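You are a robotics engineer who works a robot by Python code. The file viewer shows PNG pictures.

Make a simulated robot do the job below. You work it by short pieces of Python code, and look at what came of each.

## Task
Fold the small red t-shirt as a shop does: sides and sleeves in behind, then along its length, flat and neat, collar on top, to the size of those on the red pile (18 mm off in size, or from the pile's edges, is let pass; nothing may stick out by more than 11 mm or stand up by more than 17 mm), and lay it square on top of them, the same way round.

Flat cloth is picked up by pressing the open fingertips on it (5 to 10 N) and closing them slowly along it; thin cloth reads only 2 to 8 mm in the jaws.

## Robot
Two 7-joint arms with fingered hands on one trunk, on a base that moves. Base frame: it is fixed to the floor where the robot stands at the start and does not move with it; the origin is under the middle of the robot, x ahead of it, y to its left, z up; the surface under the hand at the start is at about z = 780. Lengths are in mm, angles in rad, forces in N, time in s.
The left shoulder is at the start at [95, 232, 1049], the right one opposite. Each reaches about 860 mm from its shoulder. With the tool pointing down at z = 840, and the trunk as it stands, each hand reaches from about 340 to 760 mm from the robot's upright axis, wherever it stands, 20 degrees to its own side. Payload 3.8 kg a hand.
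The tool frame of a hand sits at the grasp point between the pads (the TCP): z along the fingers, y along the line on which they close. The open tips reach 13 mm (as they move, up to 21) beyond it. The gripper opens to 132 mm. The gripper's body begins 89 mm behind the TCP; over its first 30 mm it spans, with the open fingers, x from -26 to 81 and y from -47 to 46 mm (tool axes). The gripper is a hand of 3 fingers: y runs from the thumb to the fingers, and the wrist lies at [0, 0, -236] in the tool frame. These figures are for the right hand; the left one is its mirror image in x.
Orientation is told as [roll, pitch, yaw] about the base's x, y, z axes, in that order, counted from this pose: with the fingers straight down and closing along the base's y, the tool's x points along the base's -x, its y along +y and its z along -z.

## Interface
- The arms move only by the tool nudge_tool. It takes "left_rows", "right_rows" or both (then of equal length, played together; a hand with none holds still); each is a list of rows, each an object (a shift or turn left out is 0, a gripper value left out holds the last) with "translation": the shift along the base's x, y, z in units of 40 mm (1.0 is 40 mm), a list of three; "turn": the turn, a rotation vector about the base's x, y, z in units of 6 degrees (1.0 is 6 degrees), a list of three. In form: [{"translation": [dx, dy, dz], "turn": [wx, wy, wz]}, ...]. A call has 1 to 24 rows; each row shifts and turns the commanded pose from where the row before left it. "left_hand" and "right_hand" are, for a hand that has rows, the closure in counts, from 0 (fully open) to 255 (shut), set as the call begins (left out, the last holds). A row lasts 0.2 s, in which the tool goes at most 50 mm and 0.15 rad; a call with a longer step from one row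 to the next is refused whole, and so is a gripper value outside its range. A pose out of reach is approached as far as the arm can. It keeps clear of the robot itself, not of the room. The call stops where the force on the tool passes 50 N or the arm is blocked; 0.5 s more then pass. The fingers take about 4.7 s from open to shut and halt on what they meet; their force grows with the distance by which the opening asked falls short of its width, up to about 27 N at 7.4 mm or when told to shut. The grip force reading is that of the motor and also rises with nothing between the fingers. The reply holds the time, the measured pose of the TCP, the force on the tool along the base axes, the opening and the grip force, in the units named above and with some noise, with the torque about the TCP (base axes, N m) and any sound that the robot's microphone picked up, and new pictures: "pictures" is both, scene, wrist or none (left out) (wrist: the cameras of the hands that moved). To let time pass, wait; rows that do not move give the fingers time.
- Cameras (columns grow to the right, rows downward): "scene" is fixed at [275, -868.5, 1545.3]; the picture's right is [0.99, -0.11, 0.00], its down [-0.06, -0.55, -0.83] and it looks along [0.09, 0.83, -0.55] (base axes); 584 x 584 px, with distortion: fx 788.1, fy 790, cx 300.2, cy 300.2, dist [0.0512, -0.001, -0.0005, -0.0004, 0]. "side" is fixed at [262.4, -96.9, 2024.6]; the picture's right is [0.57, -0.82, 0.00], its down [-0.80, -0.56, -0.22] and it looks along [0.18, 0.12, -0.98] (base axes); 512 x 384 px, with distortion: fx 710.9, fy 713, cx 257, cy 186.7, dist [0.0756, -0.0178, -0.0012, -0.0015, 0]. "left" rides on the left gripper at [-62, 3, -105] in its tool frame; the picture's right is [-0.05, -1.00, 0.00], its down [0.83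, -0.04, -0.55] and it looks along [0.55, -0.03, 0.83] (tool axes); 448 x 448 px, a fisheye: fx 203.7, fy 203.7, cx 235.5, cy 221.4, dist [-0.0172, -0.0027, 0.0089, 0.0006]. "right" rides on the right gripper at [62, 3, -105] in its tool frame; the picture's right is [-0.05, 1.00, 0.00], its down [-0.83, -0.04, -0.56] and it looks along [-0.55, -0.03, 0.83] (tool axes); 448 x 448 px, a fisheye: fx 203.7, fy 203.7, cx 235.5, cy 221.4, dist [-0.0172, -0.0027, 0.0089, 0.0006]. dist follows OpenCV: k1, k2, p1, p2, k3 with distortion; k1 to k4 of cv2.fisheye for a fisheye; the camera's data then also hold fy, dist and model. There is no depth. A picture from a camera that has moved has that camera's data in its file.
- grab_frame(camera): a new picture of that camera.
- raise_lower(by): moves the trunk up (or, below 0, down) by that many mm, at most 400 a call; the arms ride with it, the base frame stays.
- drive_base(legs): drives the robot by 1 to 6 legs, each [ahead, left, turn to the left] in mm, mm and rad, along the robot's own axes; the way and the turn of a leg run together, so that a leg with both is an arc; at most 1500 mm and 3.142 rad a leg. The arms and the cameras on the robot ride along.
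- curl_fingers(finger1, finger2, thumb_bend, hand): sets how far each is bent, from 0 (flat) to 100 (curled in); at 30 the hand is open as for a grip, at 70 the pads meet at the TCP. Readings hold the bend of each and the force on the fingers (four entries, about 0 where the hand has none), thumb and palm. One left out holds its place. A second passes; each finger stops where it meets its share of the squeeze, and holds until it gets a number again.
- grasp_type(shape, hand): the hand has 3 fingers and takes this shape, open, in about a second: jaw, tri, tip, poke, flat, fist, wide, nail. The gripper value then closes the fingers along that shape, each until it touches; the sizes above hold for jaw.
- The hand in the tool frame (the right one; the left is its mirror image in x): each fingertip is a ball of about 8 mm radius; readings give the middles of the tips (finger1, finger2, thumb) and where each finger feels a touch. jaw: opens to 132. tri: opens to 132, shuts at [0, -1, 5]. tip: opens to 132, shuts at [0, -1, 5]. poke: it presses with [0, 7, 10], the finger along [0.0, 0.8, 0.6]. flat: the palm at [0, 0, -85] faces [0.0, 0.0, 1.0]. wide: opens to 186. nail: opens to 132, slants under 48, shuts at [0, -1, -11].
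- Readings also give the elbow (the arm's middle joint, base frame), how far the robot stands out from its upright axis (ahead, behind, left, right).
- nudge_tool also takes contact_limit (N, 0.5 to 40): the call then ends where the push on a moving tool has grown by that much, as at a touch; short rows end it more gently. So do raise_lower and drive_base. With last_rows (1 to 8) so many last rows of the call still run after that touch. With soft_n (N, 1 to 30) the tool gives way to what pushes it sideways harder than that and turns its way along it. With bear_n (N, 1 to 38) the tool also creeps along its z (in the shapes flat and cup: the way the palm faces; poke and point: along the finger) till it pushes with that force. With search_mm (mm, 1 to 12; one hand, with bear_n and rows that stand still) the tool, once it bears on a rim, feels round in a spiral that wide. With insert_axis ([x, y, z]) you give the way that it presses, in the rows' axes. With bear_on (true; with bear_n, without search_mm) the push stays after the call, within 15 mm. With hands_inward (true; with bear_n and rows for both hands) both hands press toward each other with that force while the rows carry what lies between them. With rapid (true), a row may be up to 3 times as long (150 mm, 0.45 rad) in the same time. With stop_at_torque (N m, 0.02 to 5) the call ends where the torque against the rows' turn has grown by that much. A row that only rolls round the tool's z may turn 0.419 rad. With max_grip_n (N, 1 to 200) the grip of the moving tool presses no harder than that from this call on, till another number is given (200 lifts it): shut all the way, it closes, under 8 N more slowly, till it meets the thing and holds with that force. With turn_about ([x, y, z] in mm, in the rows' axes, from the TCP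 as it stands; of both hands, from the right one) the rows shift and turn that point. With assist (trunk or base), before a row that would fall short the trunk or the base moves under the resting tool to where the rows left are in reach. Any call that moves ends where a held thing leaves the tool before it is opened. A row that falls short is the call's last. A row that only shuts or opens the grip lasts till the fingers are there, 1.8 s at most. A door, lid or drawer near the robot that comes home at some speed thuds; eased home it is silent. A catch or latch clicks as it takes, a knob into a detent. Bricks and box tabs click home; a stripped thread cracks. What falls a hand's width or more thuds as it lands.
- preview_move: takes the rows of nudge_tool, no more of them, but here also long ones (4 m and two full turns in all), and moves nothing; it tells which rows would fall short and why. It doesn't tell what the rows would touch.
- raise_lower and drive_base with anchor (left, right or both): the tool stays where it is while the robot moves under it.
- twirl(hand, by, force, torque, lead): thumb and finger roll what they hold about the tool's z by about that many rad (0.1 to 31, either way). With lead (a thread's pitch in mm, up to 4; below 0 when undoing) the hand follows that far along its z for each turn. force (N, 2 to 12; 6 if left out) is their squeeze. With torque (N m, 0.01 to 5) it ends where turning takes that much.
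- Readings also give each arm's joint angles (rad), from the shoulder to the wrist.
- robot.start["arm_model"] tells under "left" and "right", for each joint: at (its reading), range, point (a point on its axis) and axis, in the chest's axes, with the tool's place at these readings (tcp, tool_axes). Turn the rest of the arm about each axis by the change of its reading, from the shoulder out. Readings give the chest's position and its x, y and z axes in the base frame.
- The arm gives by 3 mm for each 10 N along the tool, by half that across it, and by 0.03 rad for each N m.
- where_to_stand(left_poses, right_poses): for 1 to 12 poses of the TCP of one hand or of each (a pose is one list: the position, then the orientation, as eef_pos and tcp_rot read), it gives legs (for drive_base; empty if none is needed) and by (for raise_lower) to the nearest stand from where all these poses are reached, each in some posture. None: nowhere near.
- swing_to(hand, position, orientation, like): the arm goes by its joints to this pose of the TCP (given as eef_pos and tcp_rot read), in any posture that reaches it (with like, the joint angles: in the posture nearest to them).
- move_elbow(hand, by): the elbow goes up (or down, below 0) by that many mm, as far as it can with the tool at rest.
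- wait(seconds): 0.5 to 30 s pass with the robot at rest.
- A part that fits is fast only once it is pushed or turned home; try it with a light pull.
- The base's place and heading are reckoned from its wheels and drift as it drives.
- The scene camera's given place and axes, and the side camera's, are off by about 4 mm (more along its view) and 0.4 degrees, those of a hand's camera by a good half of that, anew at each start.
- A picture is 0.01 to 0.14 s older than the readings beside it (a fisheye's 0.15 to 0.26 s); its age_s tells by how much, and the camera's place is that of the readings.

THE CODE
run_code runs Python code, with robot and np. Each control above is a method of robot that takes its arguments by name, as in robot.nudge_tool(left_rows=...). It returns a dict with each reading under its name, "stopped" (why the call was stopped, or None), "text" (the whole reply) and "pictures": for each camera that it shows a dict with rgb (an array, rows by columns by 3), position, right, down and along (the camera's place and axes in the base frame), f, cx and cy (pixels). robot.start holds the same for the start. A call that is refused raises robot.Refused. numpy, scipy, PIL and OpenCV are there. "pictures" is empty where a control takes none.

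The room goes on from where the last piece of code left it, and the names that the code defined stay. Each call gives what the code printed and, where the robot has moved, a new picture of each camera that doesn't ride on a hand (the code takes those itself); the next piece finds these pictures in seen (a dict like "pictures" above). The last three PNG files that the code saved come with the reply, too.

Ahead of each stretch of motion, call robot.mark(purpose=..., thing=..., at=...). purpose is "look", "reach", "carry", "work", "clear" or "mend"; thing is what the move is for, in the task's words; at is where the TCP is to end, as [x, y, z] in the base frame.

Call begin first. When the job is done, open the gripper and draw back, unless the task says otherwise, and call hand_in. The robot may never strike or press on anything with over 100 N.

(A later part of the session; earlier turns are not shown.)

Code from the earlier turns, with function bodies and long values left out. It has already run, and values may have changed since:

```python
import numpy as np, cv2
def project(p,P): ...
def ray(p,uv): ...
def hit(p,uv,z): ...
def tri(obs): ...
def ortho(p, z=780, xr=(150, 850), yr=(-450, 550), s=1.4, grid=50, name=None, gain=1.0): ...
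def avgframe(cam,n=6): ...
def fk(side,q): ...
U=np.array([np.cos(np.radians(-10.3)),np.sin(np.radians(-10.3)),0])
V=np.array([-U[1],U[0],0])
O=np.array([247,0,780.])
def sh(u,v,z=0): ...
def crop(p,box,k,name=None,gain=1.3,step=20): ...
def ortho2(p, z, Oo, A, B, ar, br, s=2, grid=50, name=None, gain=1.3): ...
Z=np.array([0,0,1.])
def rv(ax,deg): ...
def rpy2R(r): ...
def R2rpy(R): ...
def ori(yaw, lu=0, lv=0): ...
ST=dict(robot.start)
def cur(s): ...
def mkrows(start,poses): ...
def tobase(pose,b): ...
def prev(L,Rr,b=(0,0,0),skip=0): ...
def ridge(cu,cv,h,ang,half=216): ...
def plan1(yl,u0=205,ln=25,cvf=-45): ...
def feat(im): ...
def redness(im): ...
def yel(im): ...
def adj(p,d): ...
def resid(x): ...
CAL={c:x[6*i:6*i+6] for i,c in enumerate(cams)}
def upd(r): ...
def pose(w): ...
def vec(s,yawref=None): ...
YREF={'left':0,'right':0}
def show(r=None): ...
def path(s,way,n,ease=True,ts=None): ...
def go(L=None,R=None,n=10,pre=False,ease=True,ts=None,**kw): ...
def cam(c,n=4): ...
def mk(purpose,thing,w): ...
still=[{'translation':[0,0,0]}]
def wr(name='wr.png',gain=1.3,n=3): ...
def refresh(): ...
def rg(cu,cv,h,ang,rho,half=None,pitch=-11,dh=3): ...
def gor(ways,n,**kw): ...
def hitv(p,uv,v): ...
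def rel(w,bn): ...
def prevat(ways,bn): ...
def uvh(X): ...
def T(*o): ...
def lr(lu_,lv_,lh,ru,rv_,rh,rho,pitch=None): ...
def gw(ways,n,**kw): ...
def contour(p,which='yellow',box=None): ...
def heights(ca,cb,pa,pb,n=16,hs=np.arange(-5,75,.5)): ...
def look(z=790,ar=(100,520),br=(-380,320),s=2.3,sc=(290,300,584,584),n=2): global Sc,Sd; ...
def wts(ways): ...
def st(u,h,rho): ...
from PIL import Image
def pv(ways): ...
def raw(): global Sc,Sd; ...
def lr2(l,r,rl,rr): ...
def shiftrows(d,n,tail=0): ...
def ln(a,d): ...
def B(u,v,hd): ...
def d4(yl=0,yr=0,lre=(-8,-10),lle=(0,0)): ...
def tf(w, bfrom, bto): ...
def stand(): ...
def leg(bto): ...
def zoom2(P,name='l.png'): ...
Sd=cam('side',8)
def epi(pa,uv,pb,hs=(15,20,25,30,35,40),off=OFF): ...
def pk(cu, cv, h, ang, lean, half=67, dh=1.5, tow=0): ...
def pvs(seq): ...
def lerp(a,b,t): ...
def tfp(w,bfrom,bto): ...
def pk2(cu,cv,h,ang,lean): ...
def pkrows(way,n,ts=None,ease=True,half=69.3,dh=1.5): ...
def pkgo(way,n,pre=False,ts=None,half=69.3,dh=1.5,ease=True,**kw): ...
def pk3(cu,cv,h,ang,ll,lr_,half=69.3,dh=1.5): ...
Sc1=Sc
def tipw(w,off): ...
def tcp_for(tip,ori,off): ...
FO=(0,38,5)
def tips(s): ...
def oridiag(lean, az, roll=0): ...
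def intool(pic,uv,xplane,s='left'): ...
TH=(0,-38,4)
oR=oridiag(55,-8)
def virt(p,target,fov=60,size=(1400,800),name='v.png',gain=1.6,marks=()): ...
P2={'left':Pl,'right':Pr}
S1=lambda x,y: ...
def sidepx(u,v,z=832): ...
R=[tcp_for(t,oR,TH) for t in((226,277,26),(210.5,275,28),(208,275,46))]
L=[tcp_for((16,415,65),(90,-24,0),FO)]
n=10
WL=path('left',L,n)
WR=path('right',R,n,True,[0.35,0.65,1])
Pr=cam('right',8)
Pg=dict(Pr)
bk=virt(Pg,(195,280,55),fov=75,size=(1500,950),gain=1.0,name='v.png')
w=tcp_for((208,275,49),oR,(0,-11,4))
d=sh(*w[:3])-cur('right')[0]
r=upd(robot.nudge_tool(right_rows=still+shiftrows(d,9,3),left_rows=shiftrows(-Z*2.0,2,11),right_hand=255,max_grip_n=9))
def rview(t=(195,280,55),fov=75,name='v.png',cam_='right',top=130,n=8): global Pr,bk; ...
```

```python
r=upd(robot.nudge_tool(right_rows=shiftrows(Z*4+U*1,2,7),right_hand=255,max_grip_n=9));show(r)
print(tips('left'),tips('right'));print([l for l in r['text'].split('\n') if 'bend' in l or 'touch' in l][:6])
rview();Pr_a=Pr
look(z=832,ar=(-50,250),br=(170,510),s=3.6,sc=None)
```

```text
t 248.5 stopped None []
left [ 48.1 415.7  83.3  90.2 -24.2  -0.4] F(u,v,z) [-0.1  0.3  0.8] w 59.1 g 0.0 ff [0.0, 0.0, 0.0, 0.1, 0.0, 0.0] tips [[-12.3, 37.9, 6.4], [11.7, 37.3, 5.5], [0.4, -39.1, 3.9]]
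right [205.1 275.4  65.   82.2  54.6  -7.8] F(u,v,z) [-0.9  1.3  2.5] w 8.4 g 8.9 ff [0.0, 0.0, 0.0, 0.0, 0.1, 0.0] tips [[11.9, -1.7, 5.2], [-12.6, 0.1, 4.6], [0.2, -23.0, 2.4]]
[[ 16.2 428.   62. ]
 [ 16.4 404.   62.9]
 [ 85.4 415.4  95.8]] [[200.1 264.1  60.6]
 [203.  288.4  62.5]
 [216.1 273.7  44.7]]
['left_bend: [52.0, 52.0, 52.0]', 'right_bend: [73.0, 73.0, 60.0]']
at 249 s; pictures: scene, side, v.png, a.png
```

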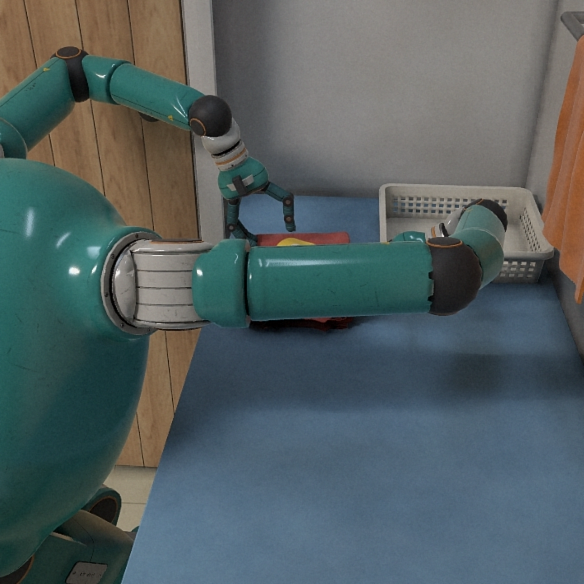

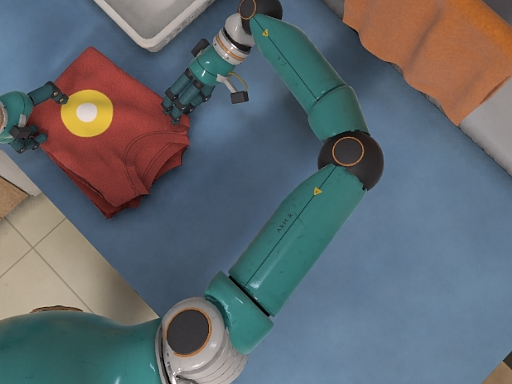

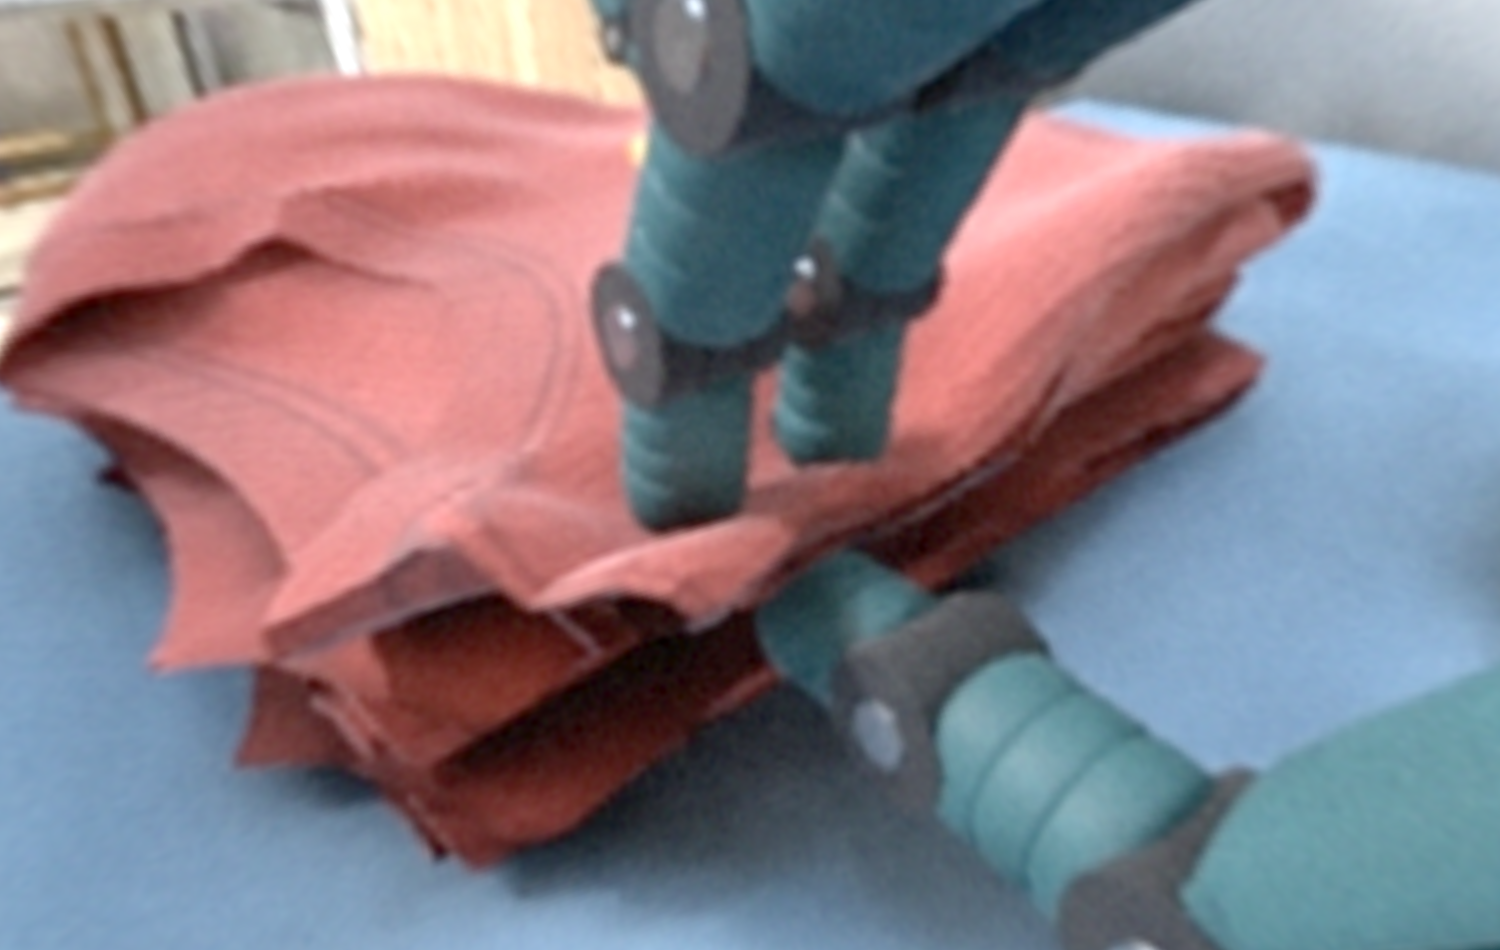

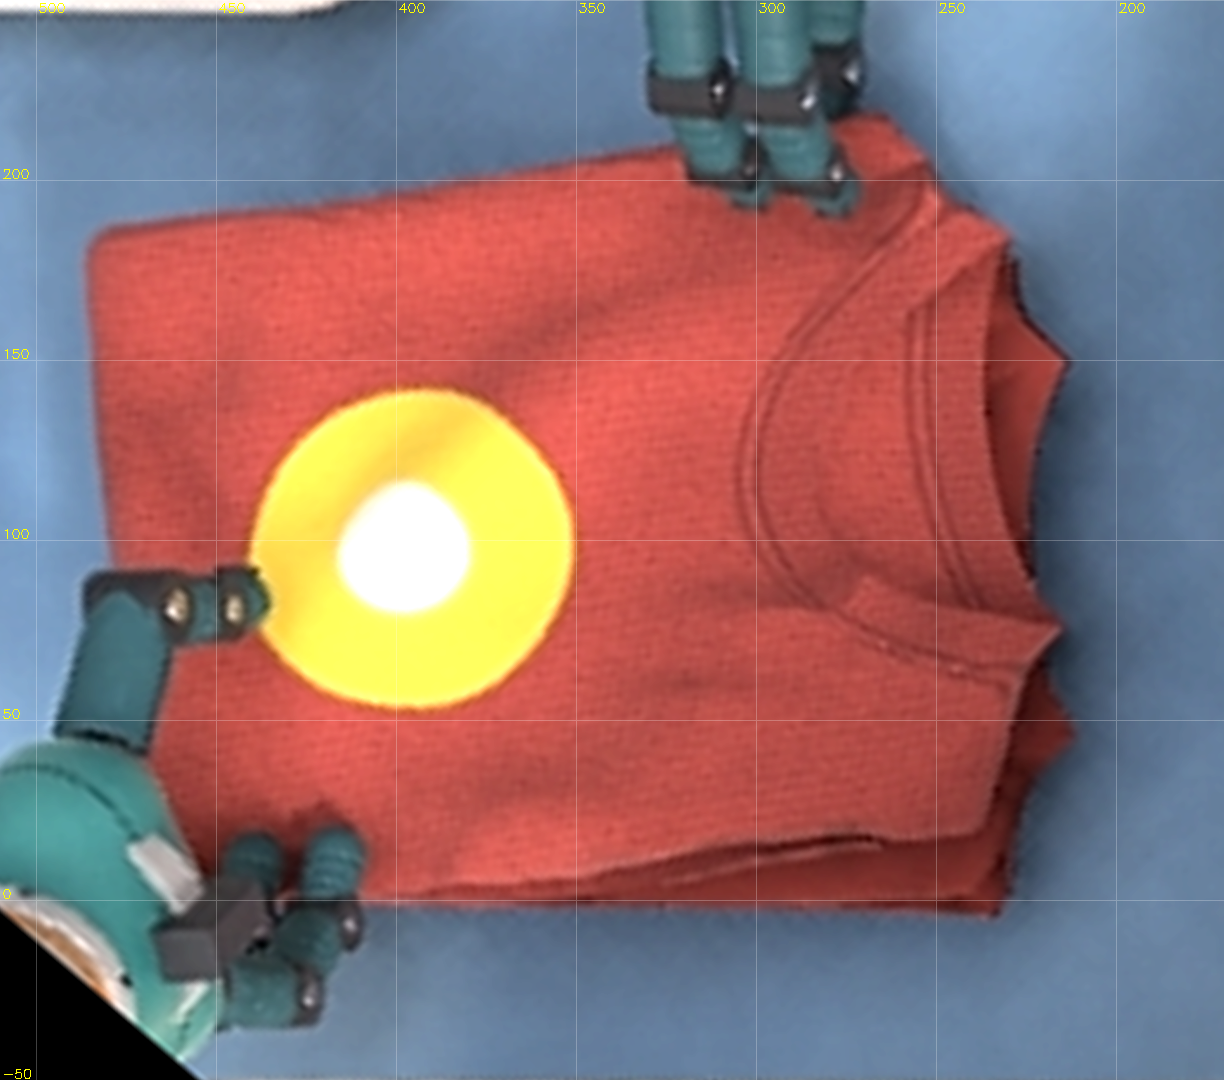

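```python
p0=cur('right')[0].copy()
mk('work','folded red t-shirt, turned square on the pile',tuple(uvh(p0)+np.array([-16,-18,7])))
def swing(d,dz,deg,n): return [{'translation':[float(x) for x in (d[0]*U+d[1]*V+dz*Z)/n/40],'turn':[0,0,deg/n/6]}]*n
r=upd(robot.nudge_tool(right_rows=shiftrows(Z*7,3)+swing((-9,-11),0,-3,5),left_rows=shiftrows(-Z*2.5,2,6)));show(r)
print(tips('left'),tips('right'))
rview();Pr_b=Pr
look(z=832,ar=(-50,250),br=(170,510),s=3.6,sc=None)
```

```text
t 250.7 stopped None []
left [ 48.7 415.7  81.1  90.2 -24.2  -0.4] F(u,v,z) [-0.1  0.1  0.9] w 59.1 g 0.0 ff [0.0, 0.1, 0.0, 0.0, 0.0, 0.0] tips [[-12.2, 37.7, 5.3], [12.4, 38.3, 5.3], [0.4, -39.1, 3.9]]
right [196.9 264.7  70.5  79.   53.9 -10.5] F(u,v,z) [0.8 1.3 0.4] w 8.0 g 9.3 ff [0.1, 0.0, 0.0, 0.1, 0.1, 0.1] tips [[11.8, -1.9, 5.4], [-12.3, -2.4, 3.7], [0.2, -23.0, 2.4]]
[[ 16.4 427.8  60.9]
 [ 16.  403.2  60.5]
 [ 85.9 415.4  93.6]] [[191.4 253.7  65.8]
 [197.7 277.1  66.4]
 [208.  262.3  50.3]]
at 251 s; pictures: scene, side, v.png, a.png
```

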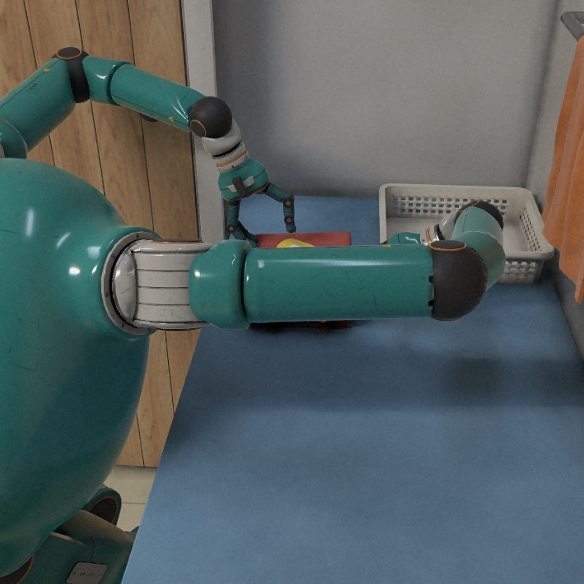

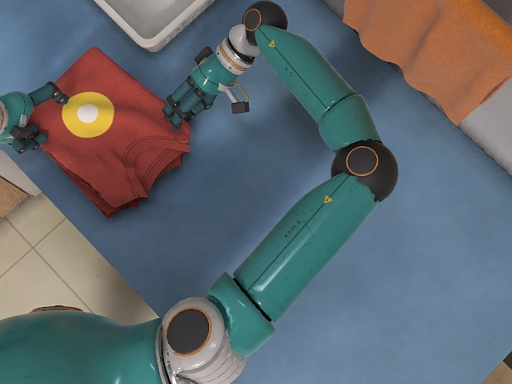

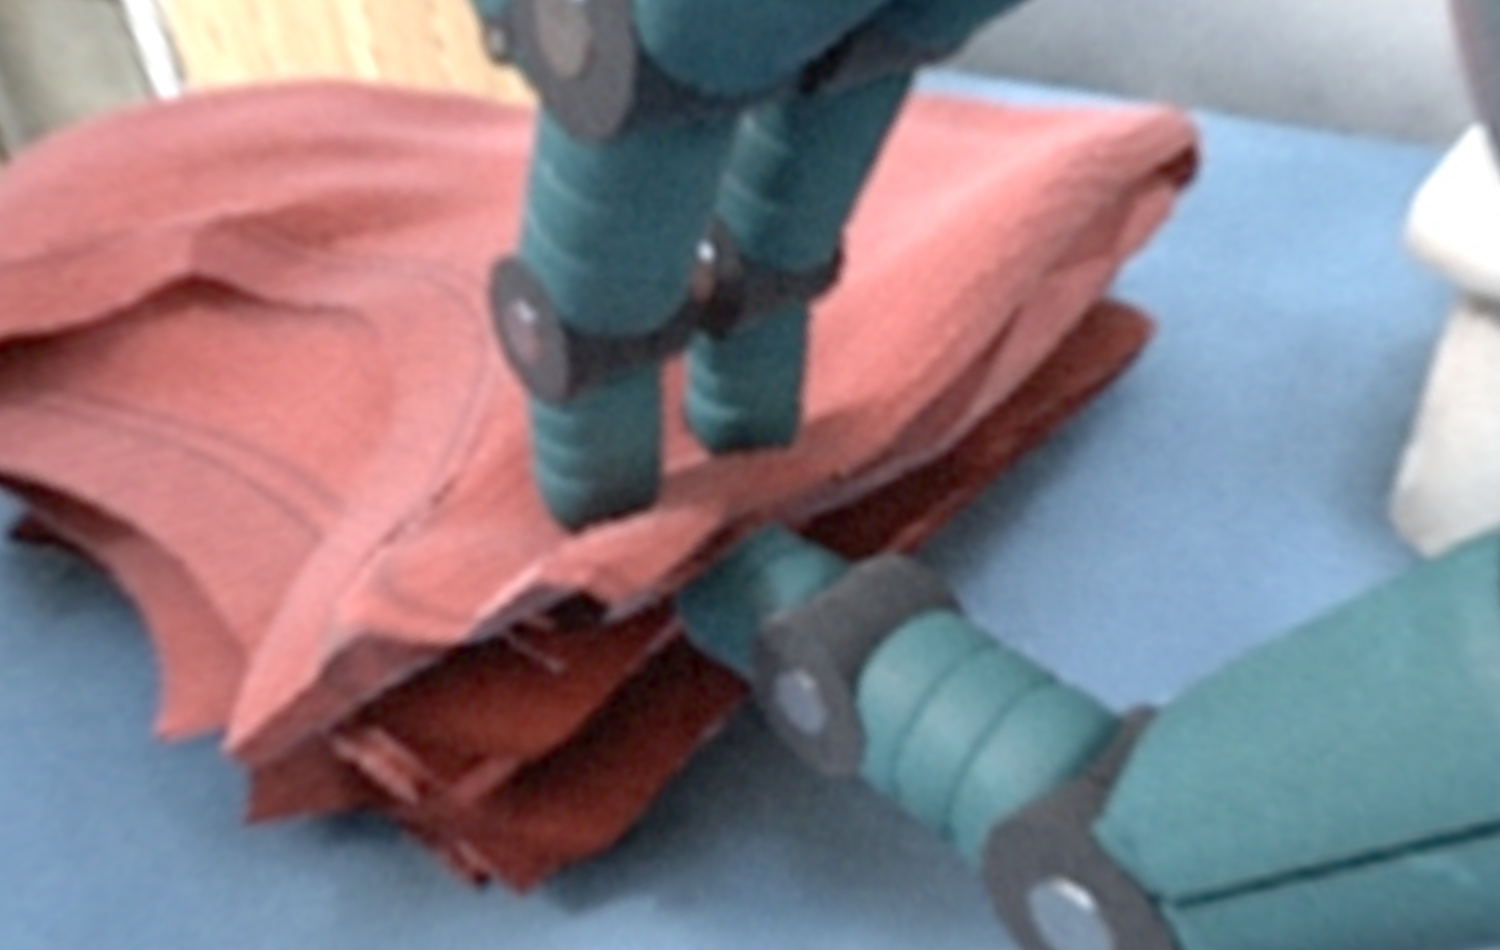

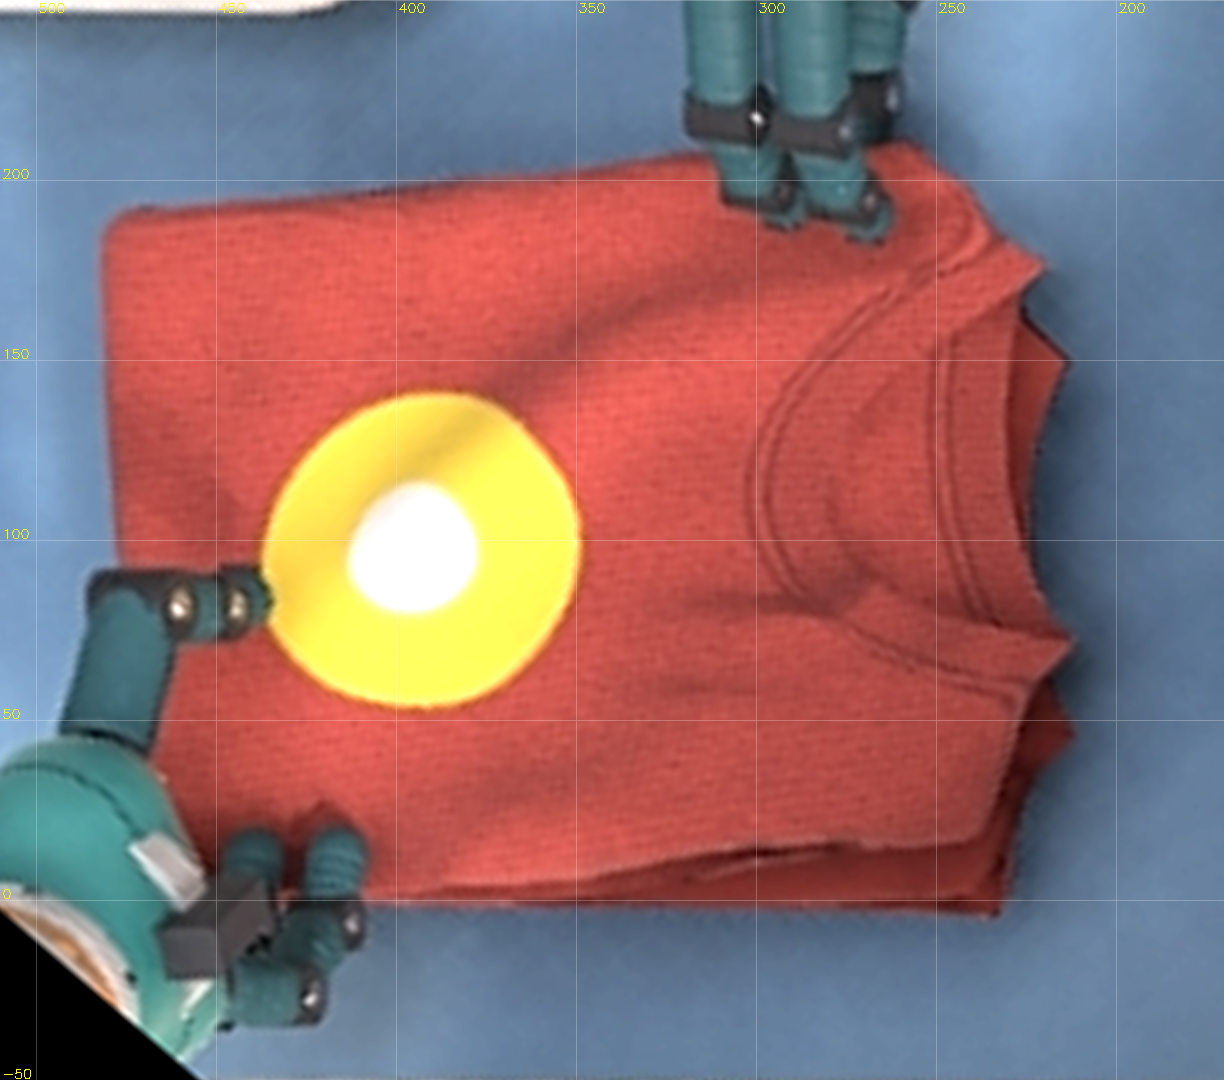

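```python
for Pp,px in((Pr_a,(598,660)),(Pr_b,(562,668))):
    b_=virt(Pp,(195,280,55),fov=75,size=(1500,950),name=None)
    print([uvh(hit(Pp,b_(px),780+h)).round(1).tolist() for h in(38,42)])
def vplane(p,u0,vr,hr,s=4,top=130):
    v=vr[0]+np.arange(int((vr[1]-vr[0])*s))/s;h=hr[1]-np.arange(int((hr[1]-hr[0])*s))/s
    Q=O+u0*U+v[None,:,None]*V+h[:,None,None]*Z
    uv=project(p,Q).astype(np.float32);im=cv2.remap(p['rgb'],uv[...,0],uv[...,1],cv2.INTER_CUBIC)
    im=(255*np.clip(im/top,0,1)**0.7).astype(np.uint8);ov=im.copy()
    for x in range(int(np.ceil(vr[0]/20))*20,vr[1],20):
        c=int((x-vr[0])*s);cv2.line(ov,(c,0),(c,im.shape[0]),(255,255,255),1)
    for y in range(int(np.ceil(hr[0]/20))*20,hr[1],20):
        c=int((hr[1]-y)*s);cv2.line(ov,(0,c),(im.shape[1],c),(255,255,255),1)
    im=cv2.addWeighted(ov,0.25,im,0.75,0)
    for x in range(int(np.ceil(vr[0]/20))*20,vr[1],20): cv2.putText(im,str(x),(int((x-vr[0])*s)+2,12),0,0.45,(255,255,0),1)
    for y in range(int(np.ceil(hr[0]/20))*20,hr[1],20): cv2.putText(im,str(y),(2,int((hr[1]-y)*s)-2),0,0.45,(255,255,0),1)
    return im
Image.fromarray(np.vstack([vplane(p,192,(210,500),(-5,90),s=5) for p in(P2['right'],Pr_a,Pr_b)])).save('v.png')
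```

```text
[[195.4, 252.5, 38.0], [199.2, 250.3, 42.0]]
[[188.4, 247.4, 38.0], [191.8, 244.9, 42.0]]
at 251 s; pictures: v.png
```

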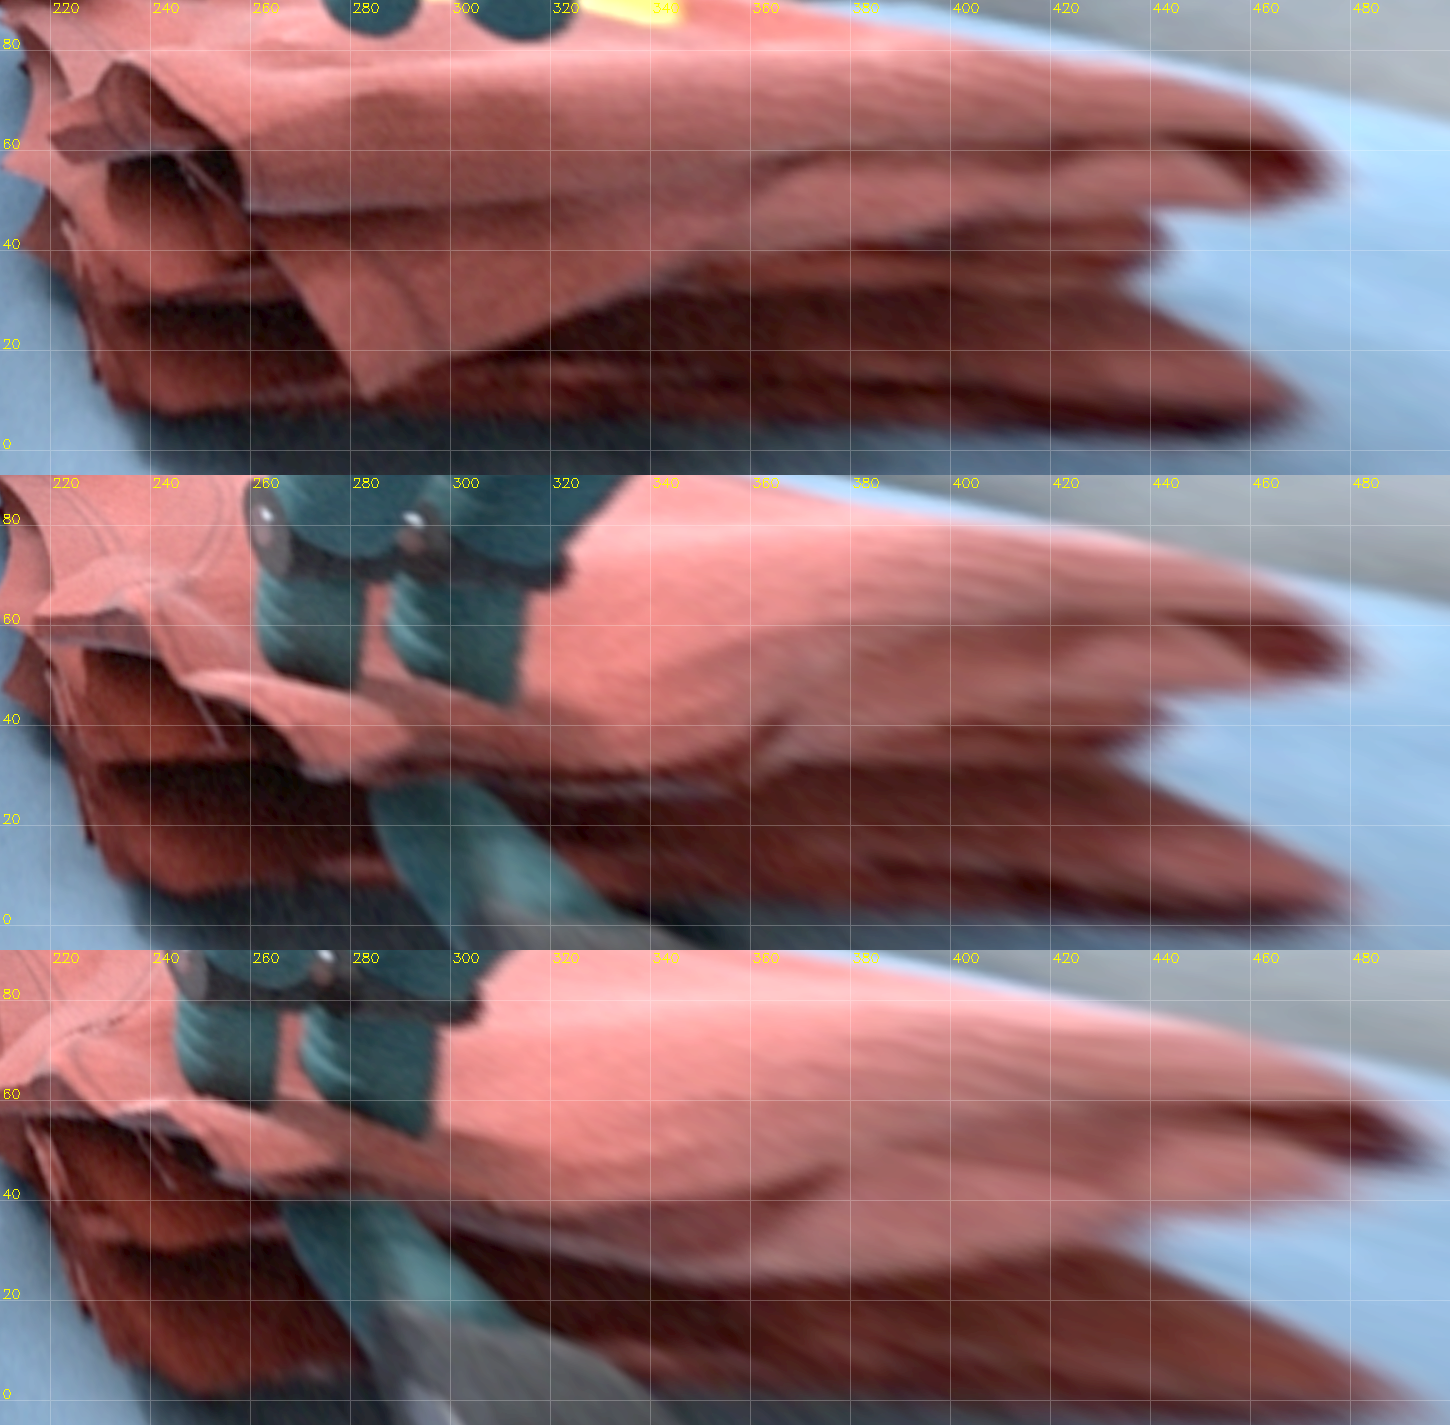

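```python
r=upd(robot.nudge_tool(right_rows=swing((-12,-7),2,-2.5,5)));show(r)
print(tips('left'),tips('right'))
rview();Pr_c=Pr
look(z=832,ar=(-50,250),br=(170,510),s=3.6,sc=None)
st=robot.start['pictures']['side'];S0=adj(st,CAL['side'])
ortho2(S0,815,O,U,V,(-50,250),(170,510),s=3.6,name='p.png',gain=1.45)
```

```text
t 252.2 stopped None []
left [ 48.7 415.7  81.   90.2 -24.2  -0.4] F(u,v,z) [-0.1  0.2  0.9] w 59.1 g 0.0 ff [0.1, 0.0, 0.0, 0.0, 0.1, 0.0] tips [[-12.2, 37.7, 5.3], [12.7, 38.0, 6.3], [0.4, -39.1, 3.9]]
right [185.2 257.9  72.9  76.5  53.1 -12.9] F(u,v,z) [1.5 1.  0.6] w 9.8 g 5.0 ff [0.1, 0.0, 0.1, 0.0, 1.0, 0.0] tips [[12.5, -2.1, 3.8], [-12.3, -2.4, 3.7], [-0.3, -24.5, 3.5]]
[[ 16.4 427.8  60.8]
 [ 16.7 402.9  59.6]
 [ 85.9 415.4  93.5]] [[180.4 246.2  69. ]
 [186.5 270.2  68.8]
 [196.3 255.5  50.9]]
at 253 s; pictures: scene, side, v.png, a.png, p.png
```

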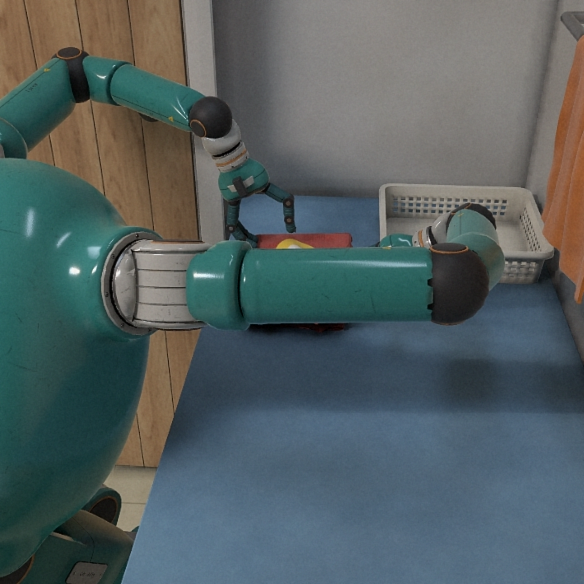

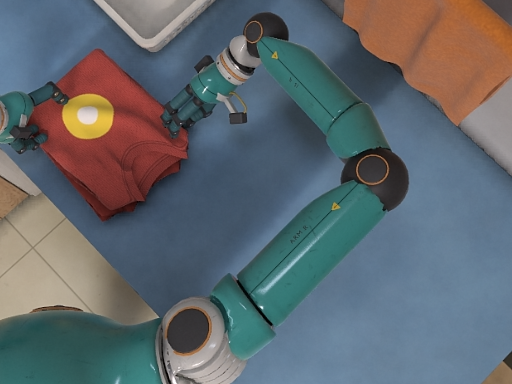

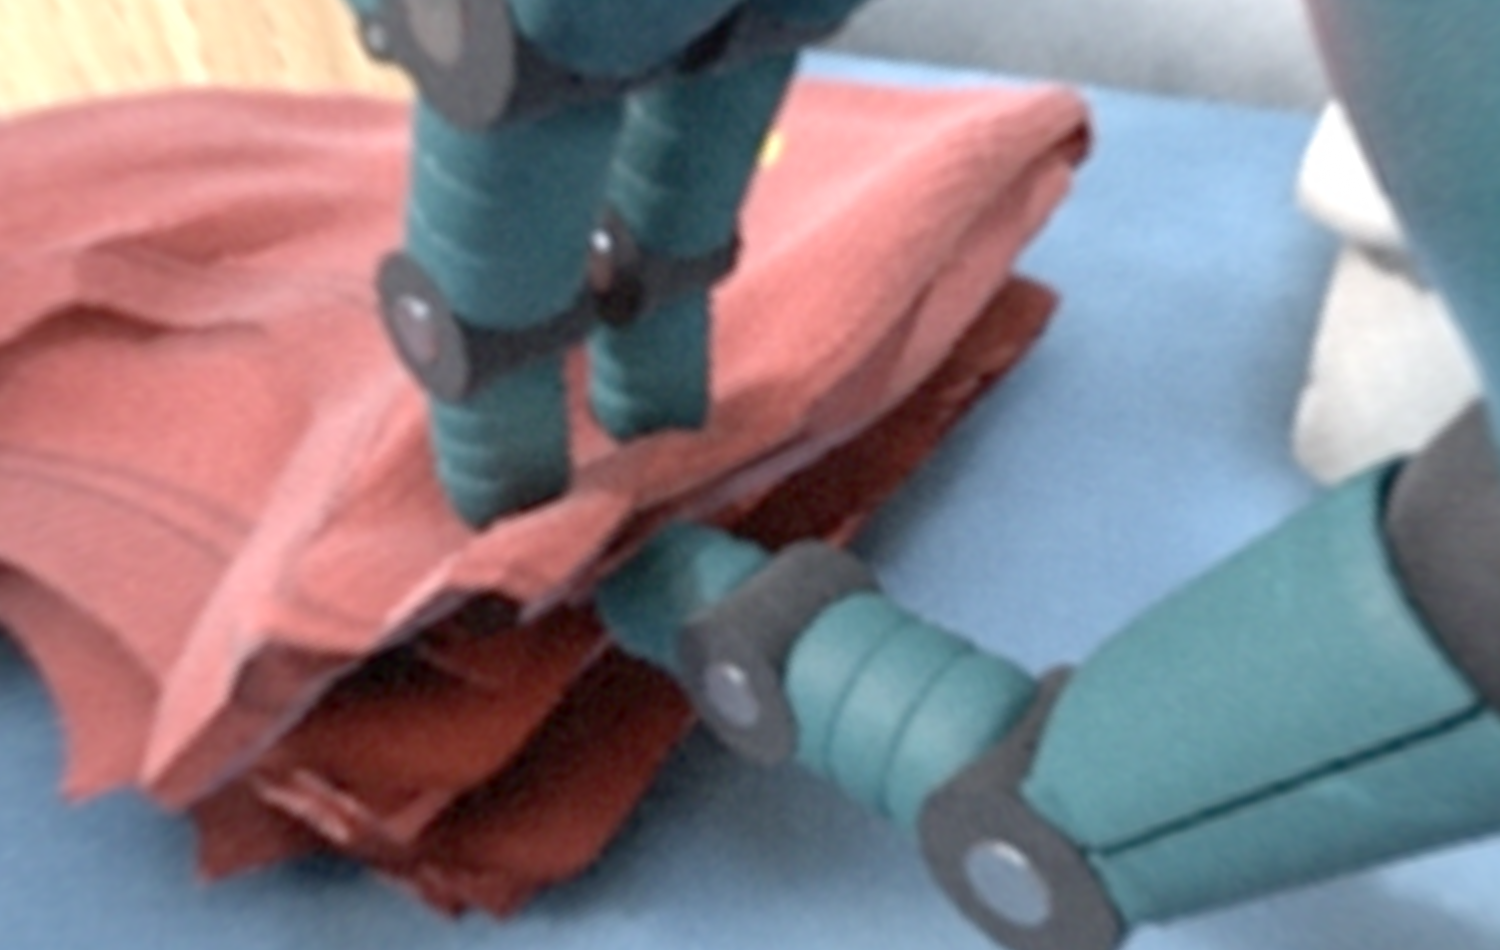

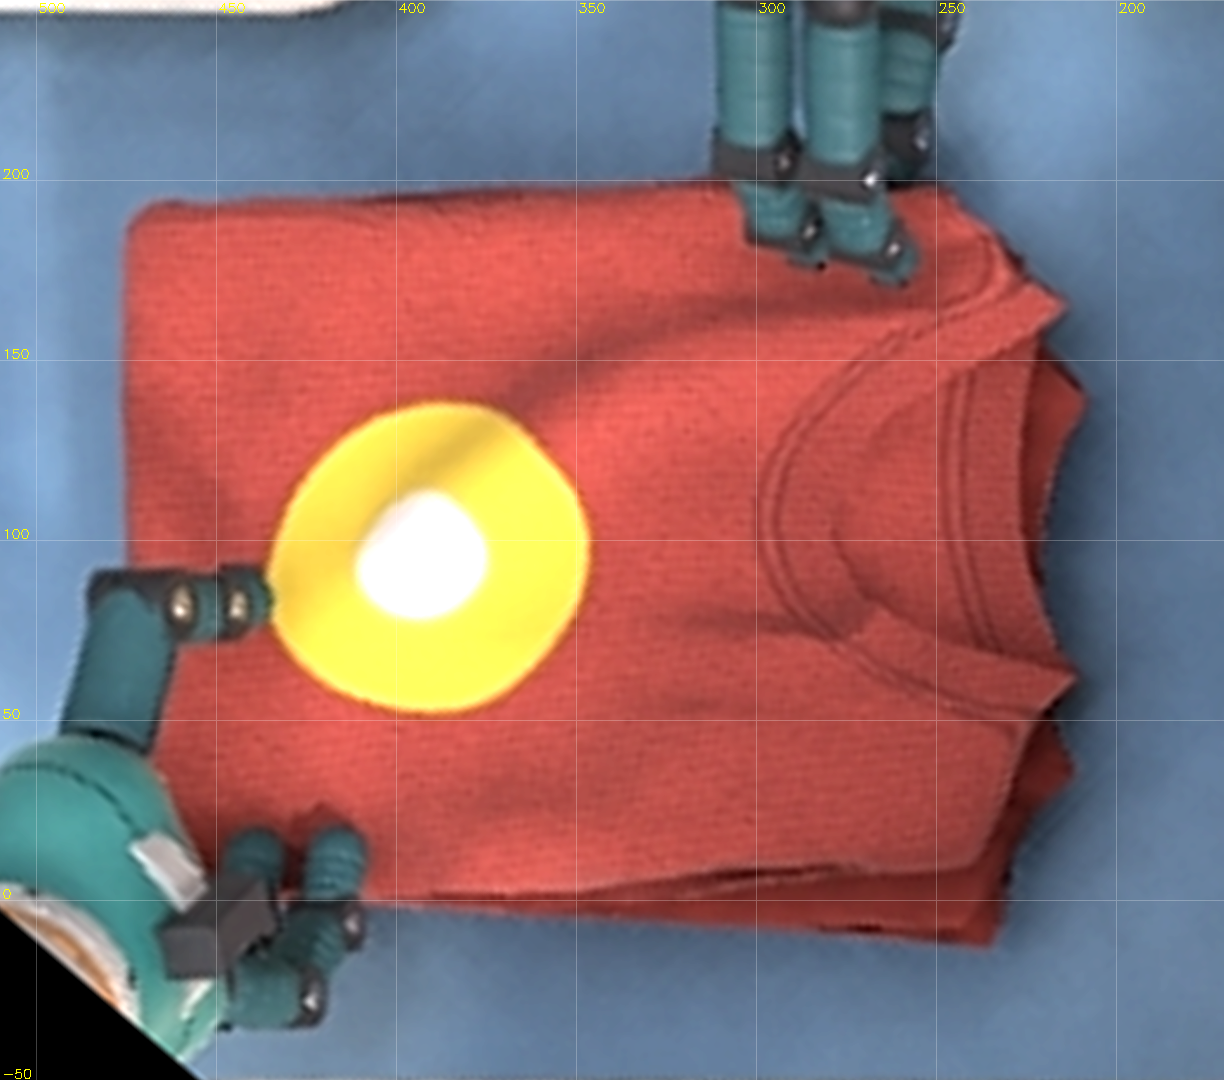

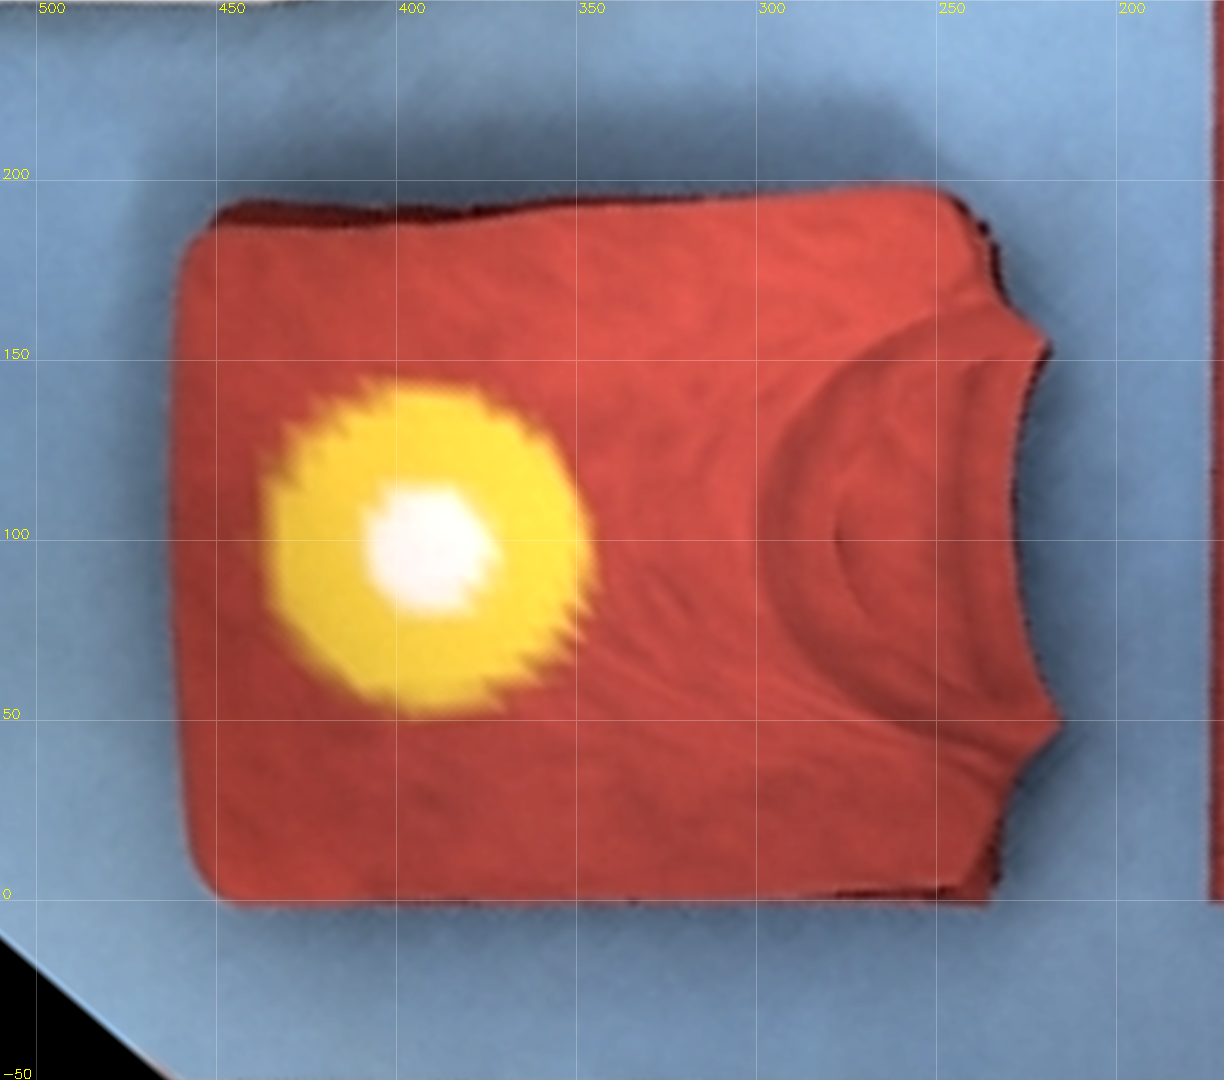

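```python
b0=virt(P2['right'],(185,290,50),fov=85,size=(1600,900),name=None)
def bb(Pp): return virt(Pp,(195,280,55),fov=75,size=(1500,950),name=None)
sets=[(P2['right'],b0,(338,580),(388,660),(555,757),(1305,415)),(Pr_a,bb(Pr_a),(152,668),(237,765),(475,868),(1265,360)),(Pr_b,bb(Pr_b),(160,740),(250,822),(525,890),(1157,322)),(Pr_c,bb(Pr_c),(72,802),(205,882),(503,918),(1060,295))]
for Pp,b_,t1,t2,c2,f2 in sets:
    print('top tip',uvh(hit(Pp,b_(t1),780+35)).round(1),'low tip',uvh(hit(Pp,b_(t2),780+16)).round(1),'low corner',uvh(hit(Pp,b_(c2),780+5)).round(1),'low fold corner',uvh(hit(Pp,b_(f2),780+12)).round(1))
Sc=cam('scene',6);crop(Sc,(222,300,375,345),9,'s.png',gain=3.0,step=1000)
Pl=cam('left',6);virt(Pl,(20,300,40),fov=80,size=(1300,900),gain=1.6,name='l.png')
```

```text
top tip [157.  210.3  35. ] low tip [159.  214.3  16. ] low corner [188.4 234.6   5. ] low fold corner [192.7 468.8  12. ]
top tip [153.3 208.9  35. ] low tip [157.4 213.5  16. ] low corner [187.8 233.3   5. ] low fold corner [194.7 471.7  12. ]
top tip [155.  208.5  35. ] low tip [158.1 213.4  16. ] low corner [189.8 234.3   5. ] low fold corner [197.9 468.7  12. ]
top tip [143.2 203.6  35. ] low tip [150.6 209.6  16. ] low corner [183.1 229.6   5. ] low fold corner [199.2 465.5  12. ]
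at 253 s; pictures: s.png, l.png
```

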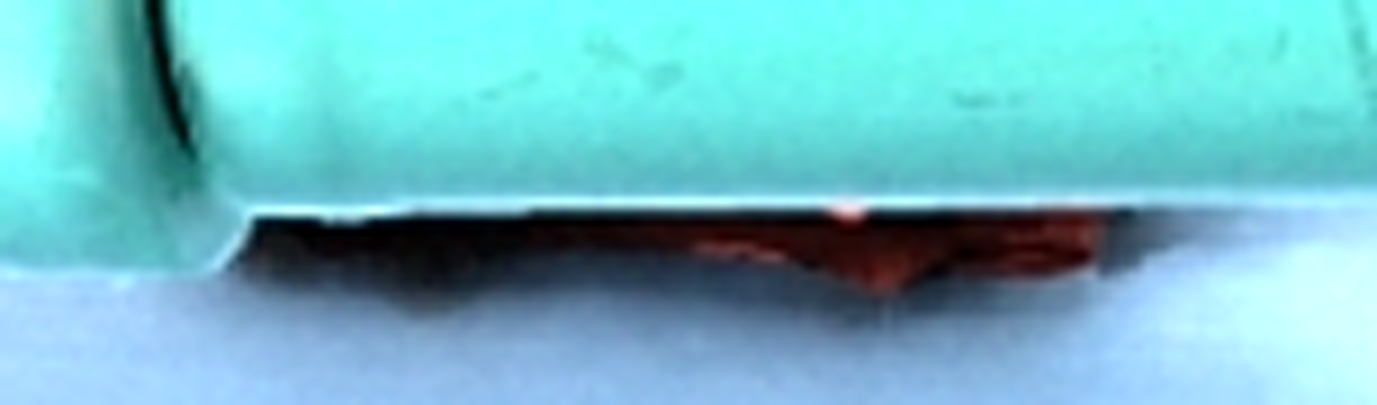

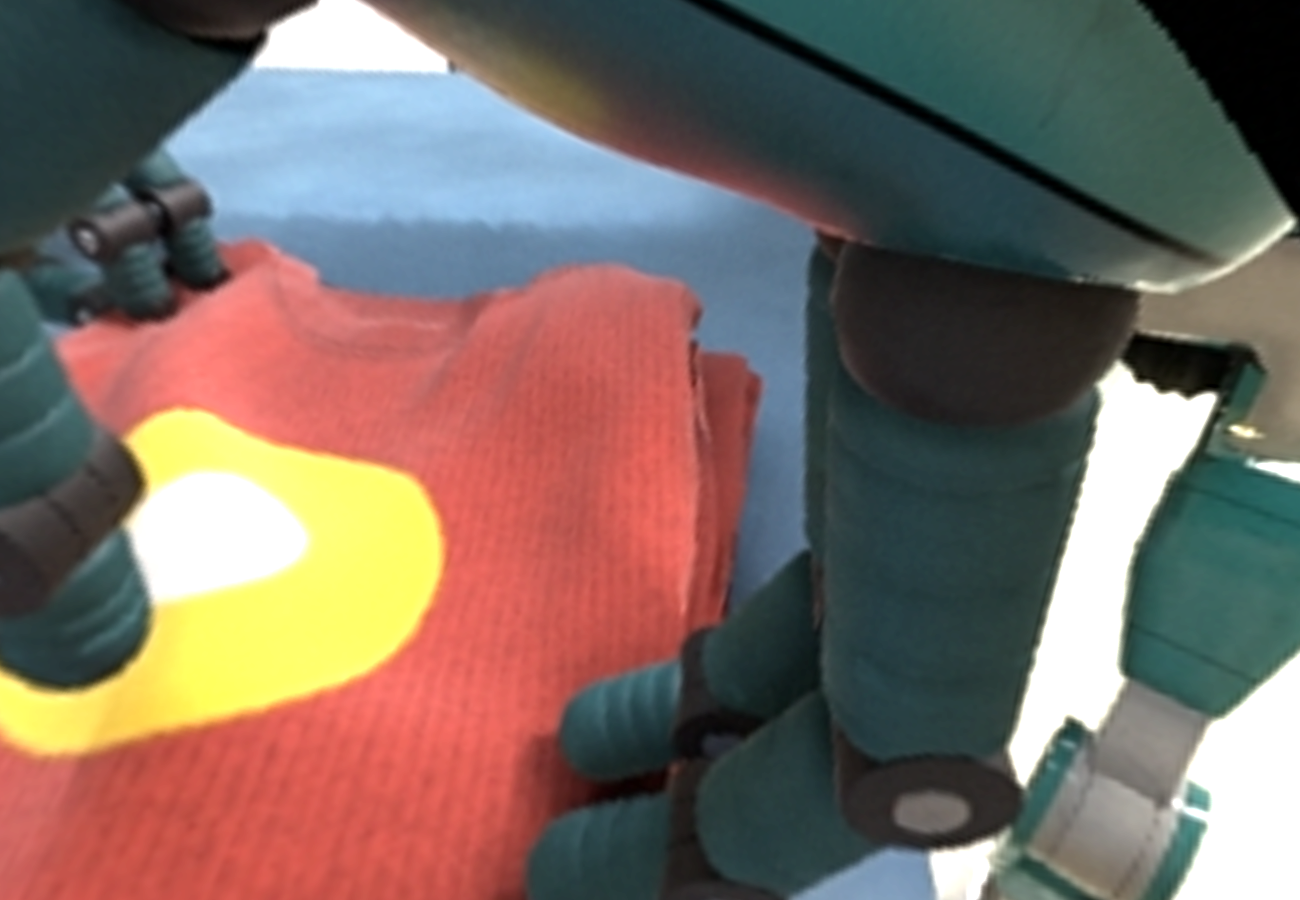

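```python
refresh()
L=[(55,425,112,89,-16,0),(88,478,104,87,-4,0),(97,492,80,86,0,0),(97,490,57,86,0,0)]
n=14
WL=path('left',L,n,True,[0.22,0.55,0.8,1]);rl=mkrows(cur('left'),[pose(x) for x in WL])
rr=shiftrows(Z*7,3,n-3)
print(robot.preview_move(left_rows=rl)['text'][:300])
mk('reach','fold of the red t-shirt',L[-1])
r=upd(robot.nudge_tool(left_rows=rl,right_rows=rr,left_hand=0));YREF['left']=86;show(r)
print(tips('left'),tips('right'),uvh(np.array(ST['left_elbow'])).round())
P=wr()
look(z=832,ar=(-50,250),br=(170,510),s=3.6,sc=None)
ortho2(P['left'],832,O,U,V,(-30,230),(380,520),s=4.5,gain=1.5,grid=20,name='l.png')
```

```text
every row is in reach
left fingertips at the last pose, as now bent (base frame): [[397.0, 486.0, 832.0], [390.0, 463.0, 832.0], [468.0, 456.0, 833.0]]
t 255.7 stopped None []
left [ 97.  490.5  57.1  86.    0.2   0.2] F(u,v,z) [-0.1  0.3  0.5] w 131.9 g 0.0 ff [0.0, 0.1, 0.0, 0.0, 0.0, 0.1] tips [[-11.6, 74.2, 5.3], [12.2, 73.9, 5.3], [0.3, -74.5, 4.3]]
right [185.  258.   79.2  76.4  53.2 -12.9] F(u,v,z) [ 0.6  0.8 -0.4] w 8.8 g 4.0 ff [0.1, 0.0, 0.0, 0.0, 0.0, 0.0] tips [[11.8, -1.9, 5.4], [-11.5, -2.2, 5.0], [-0.3, -24.5, 3.5]]
[[ 23.7 507.3  52. ]
 [ 22.4 483.5  52.1]
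 [171.2 485.   52.6]] [[179.1 247.4  74.5]
 [185.  269.9  74.5]
 [196.1 255.7  57.2]] [-200.  498.  306.]
at 256 s; pictures: scene, side, wr.png, a.png, l.png
```

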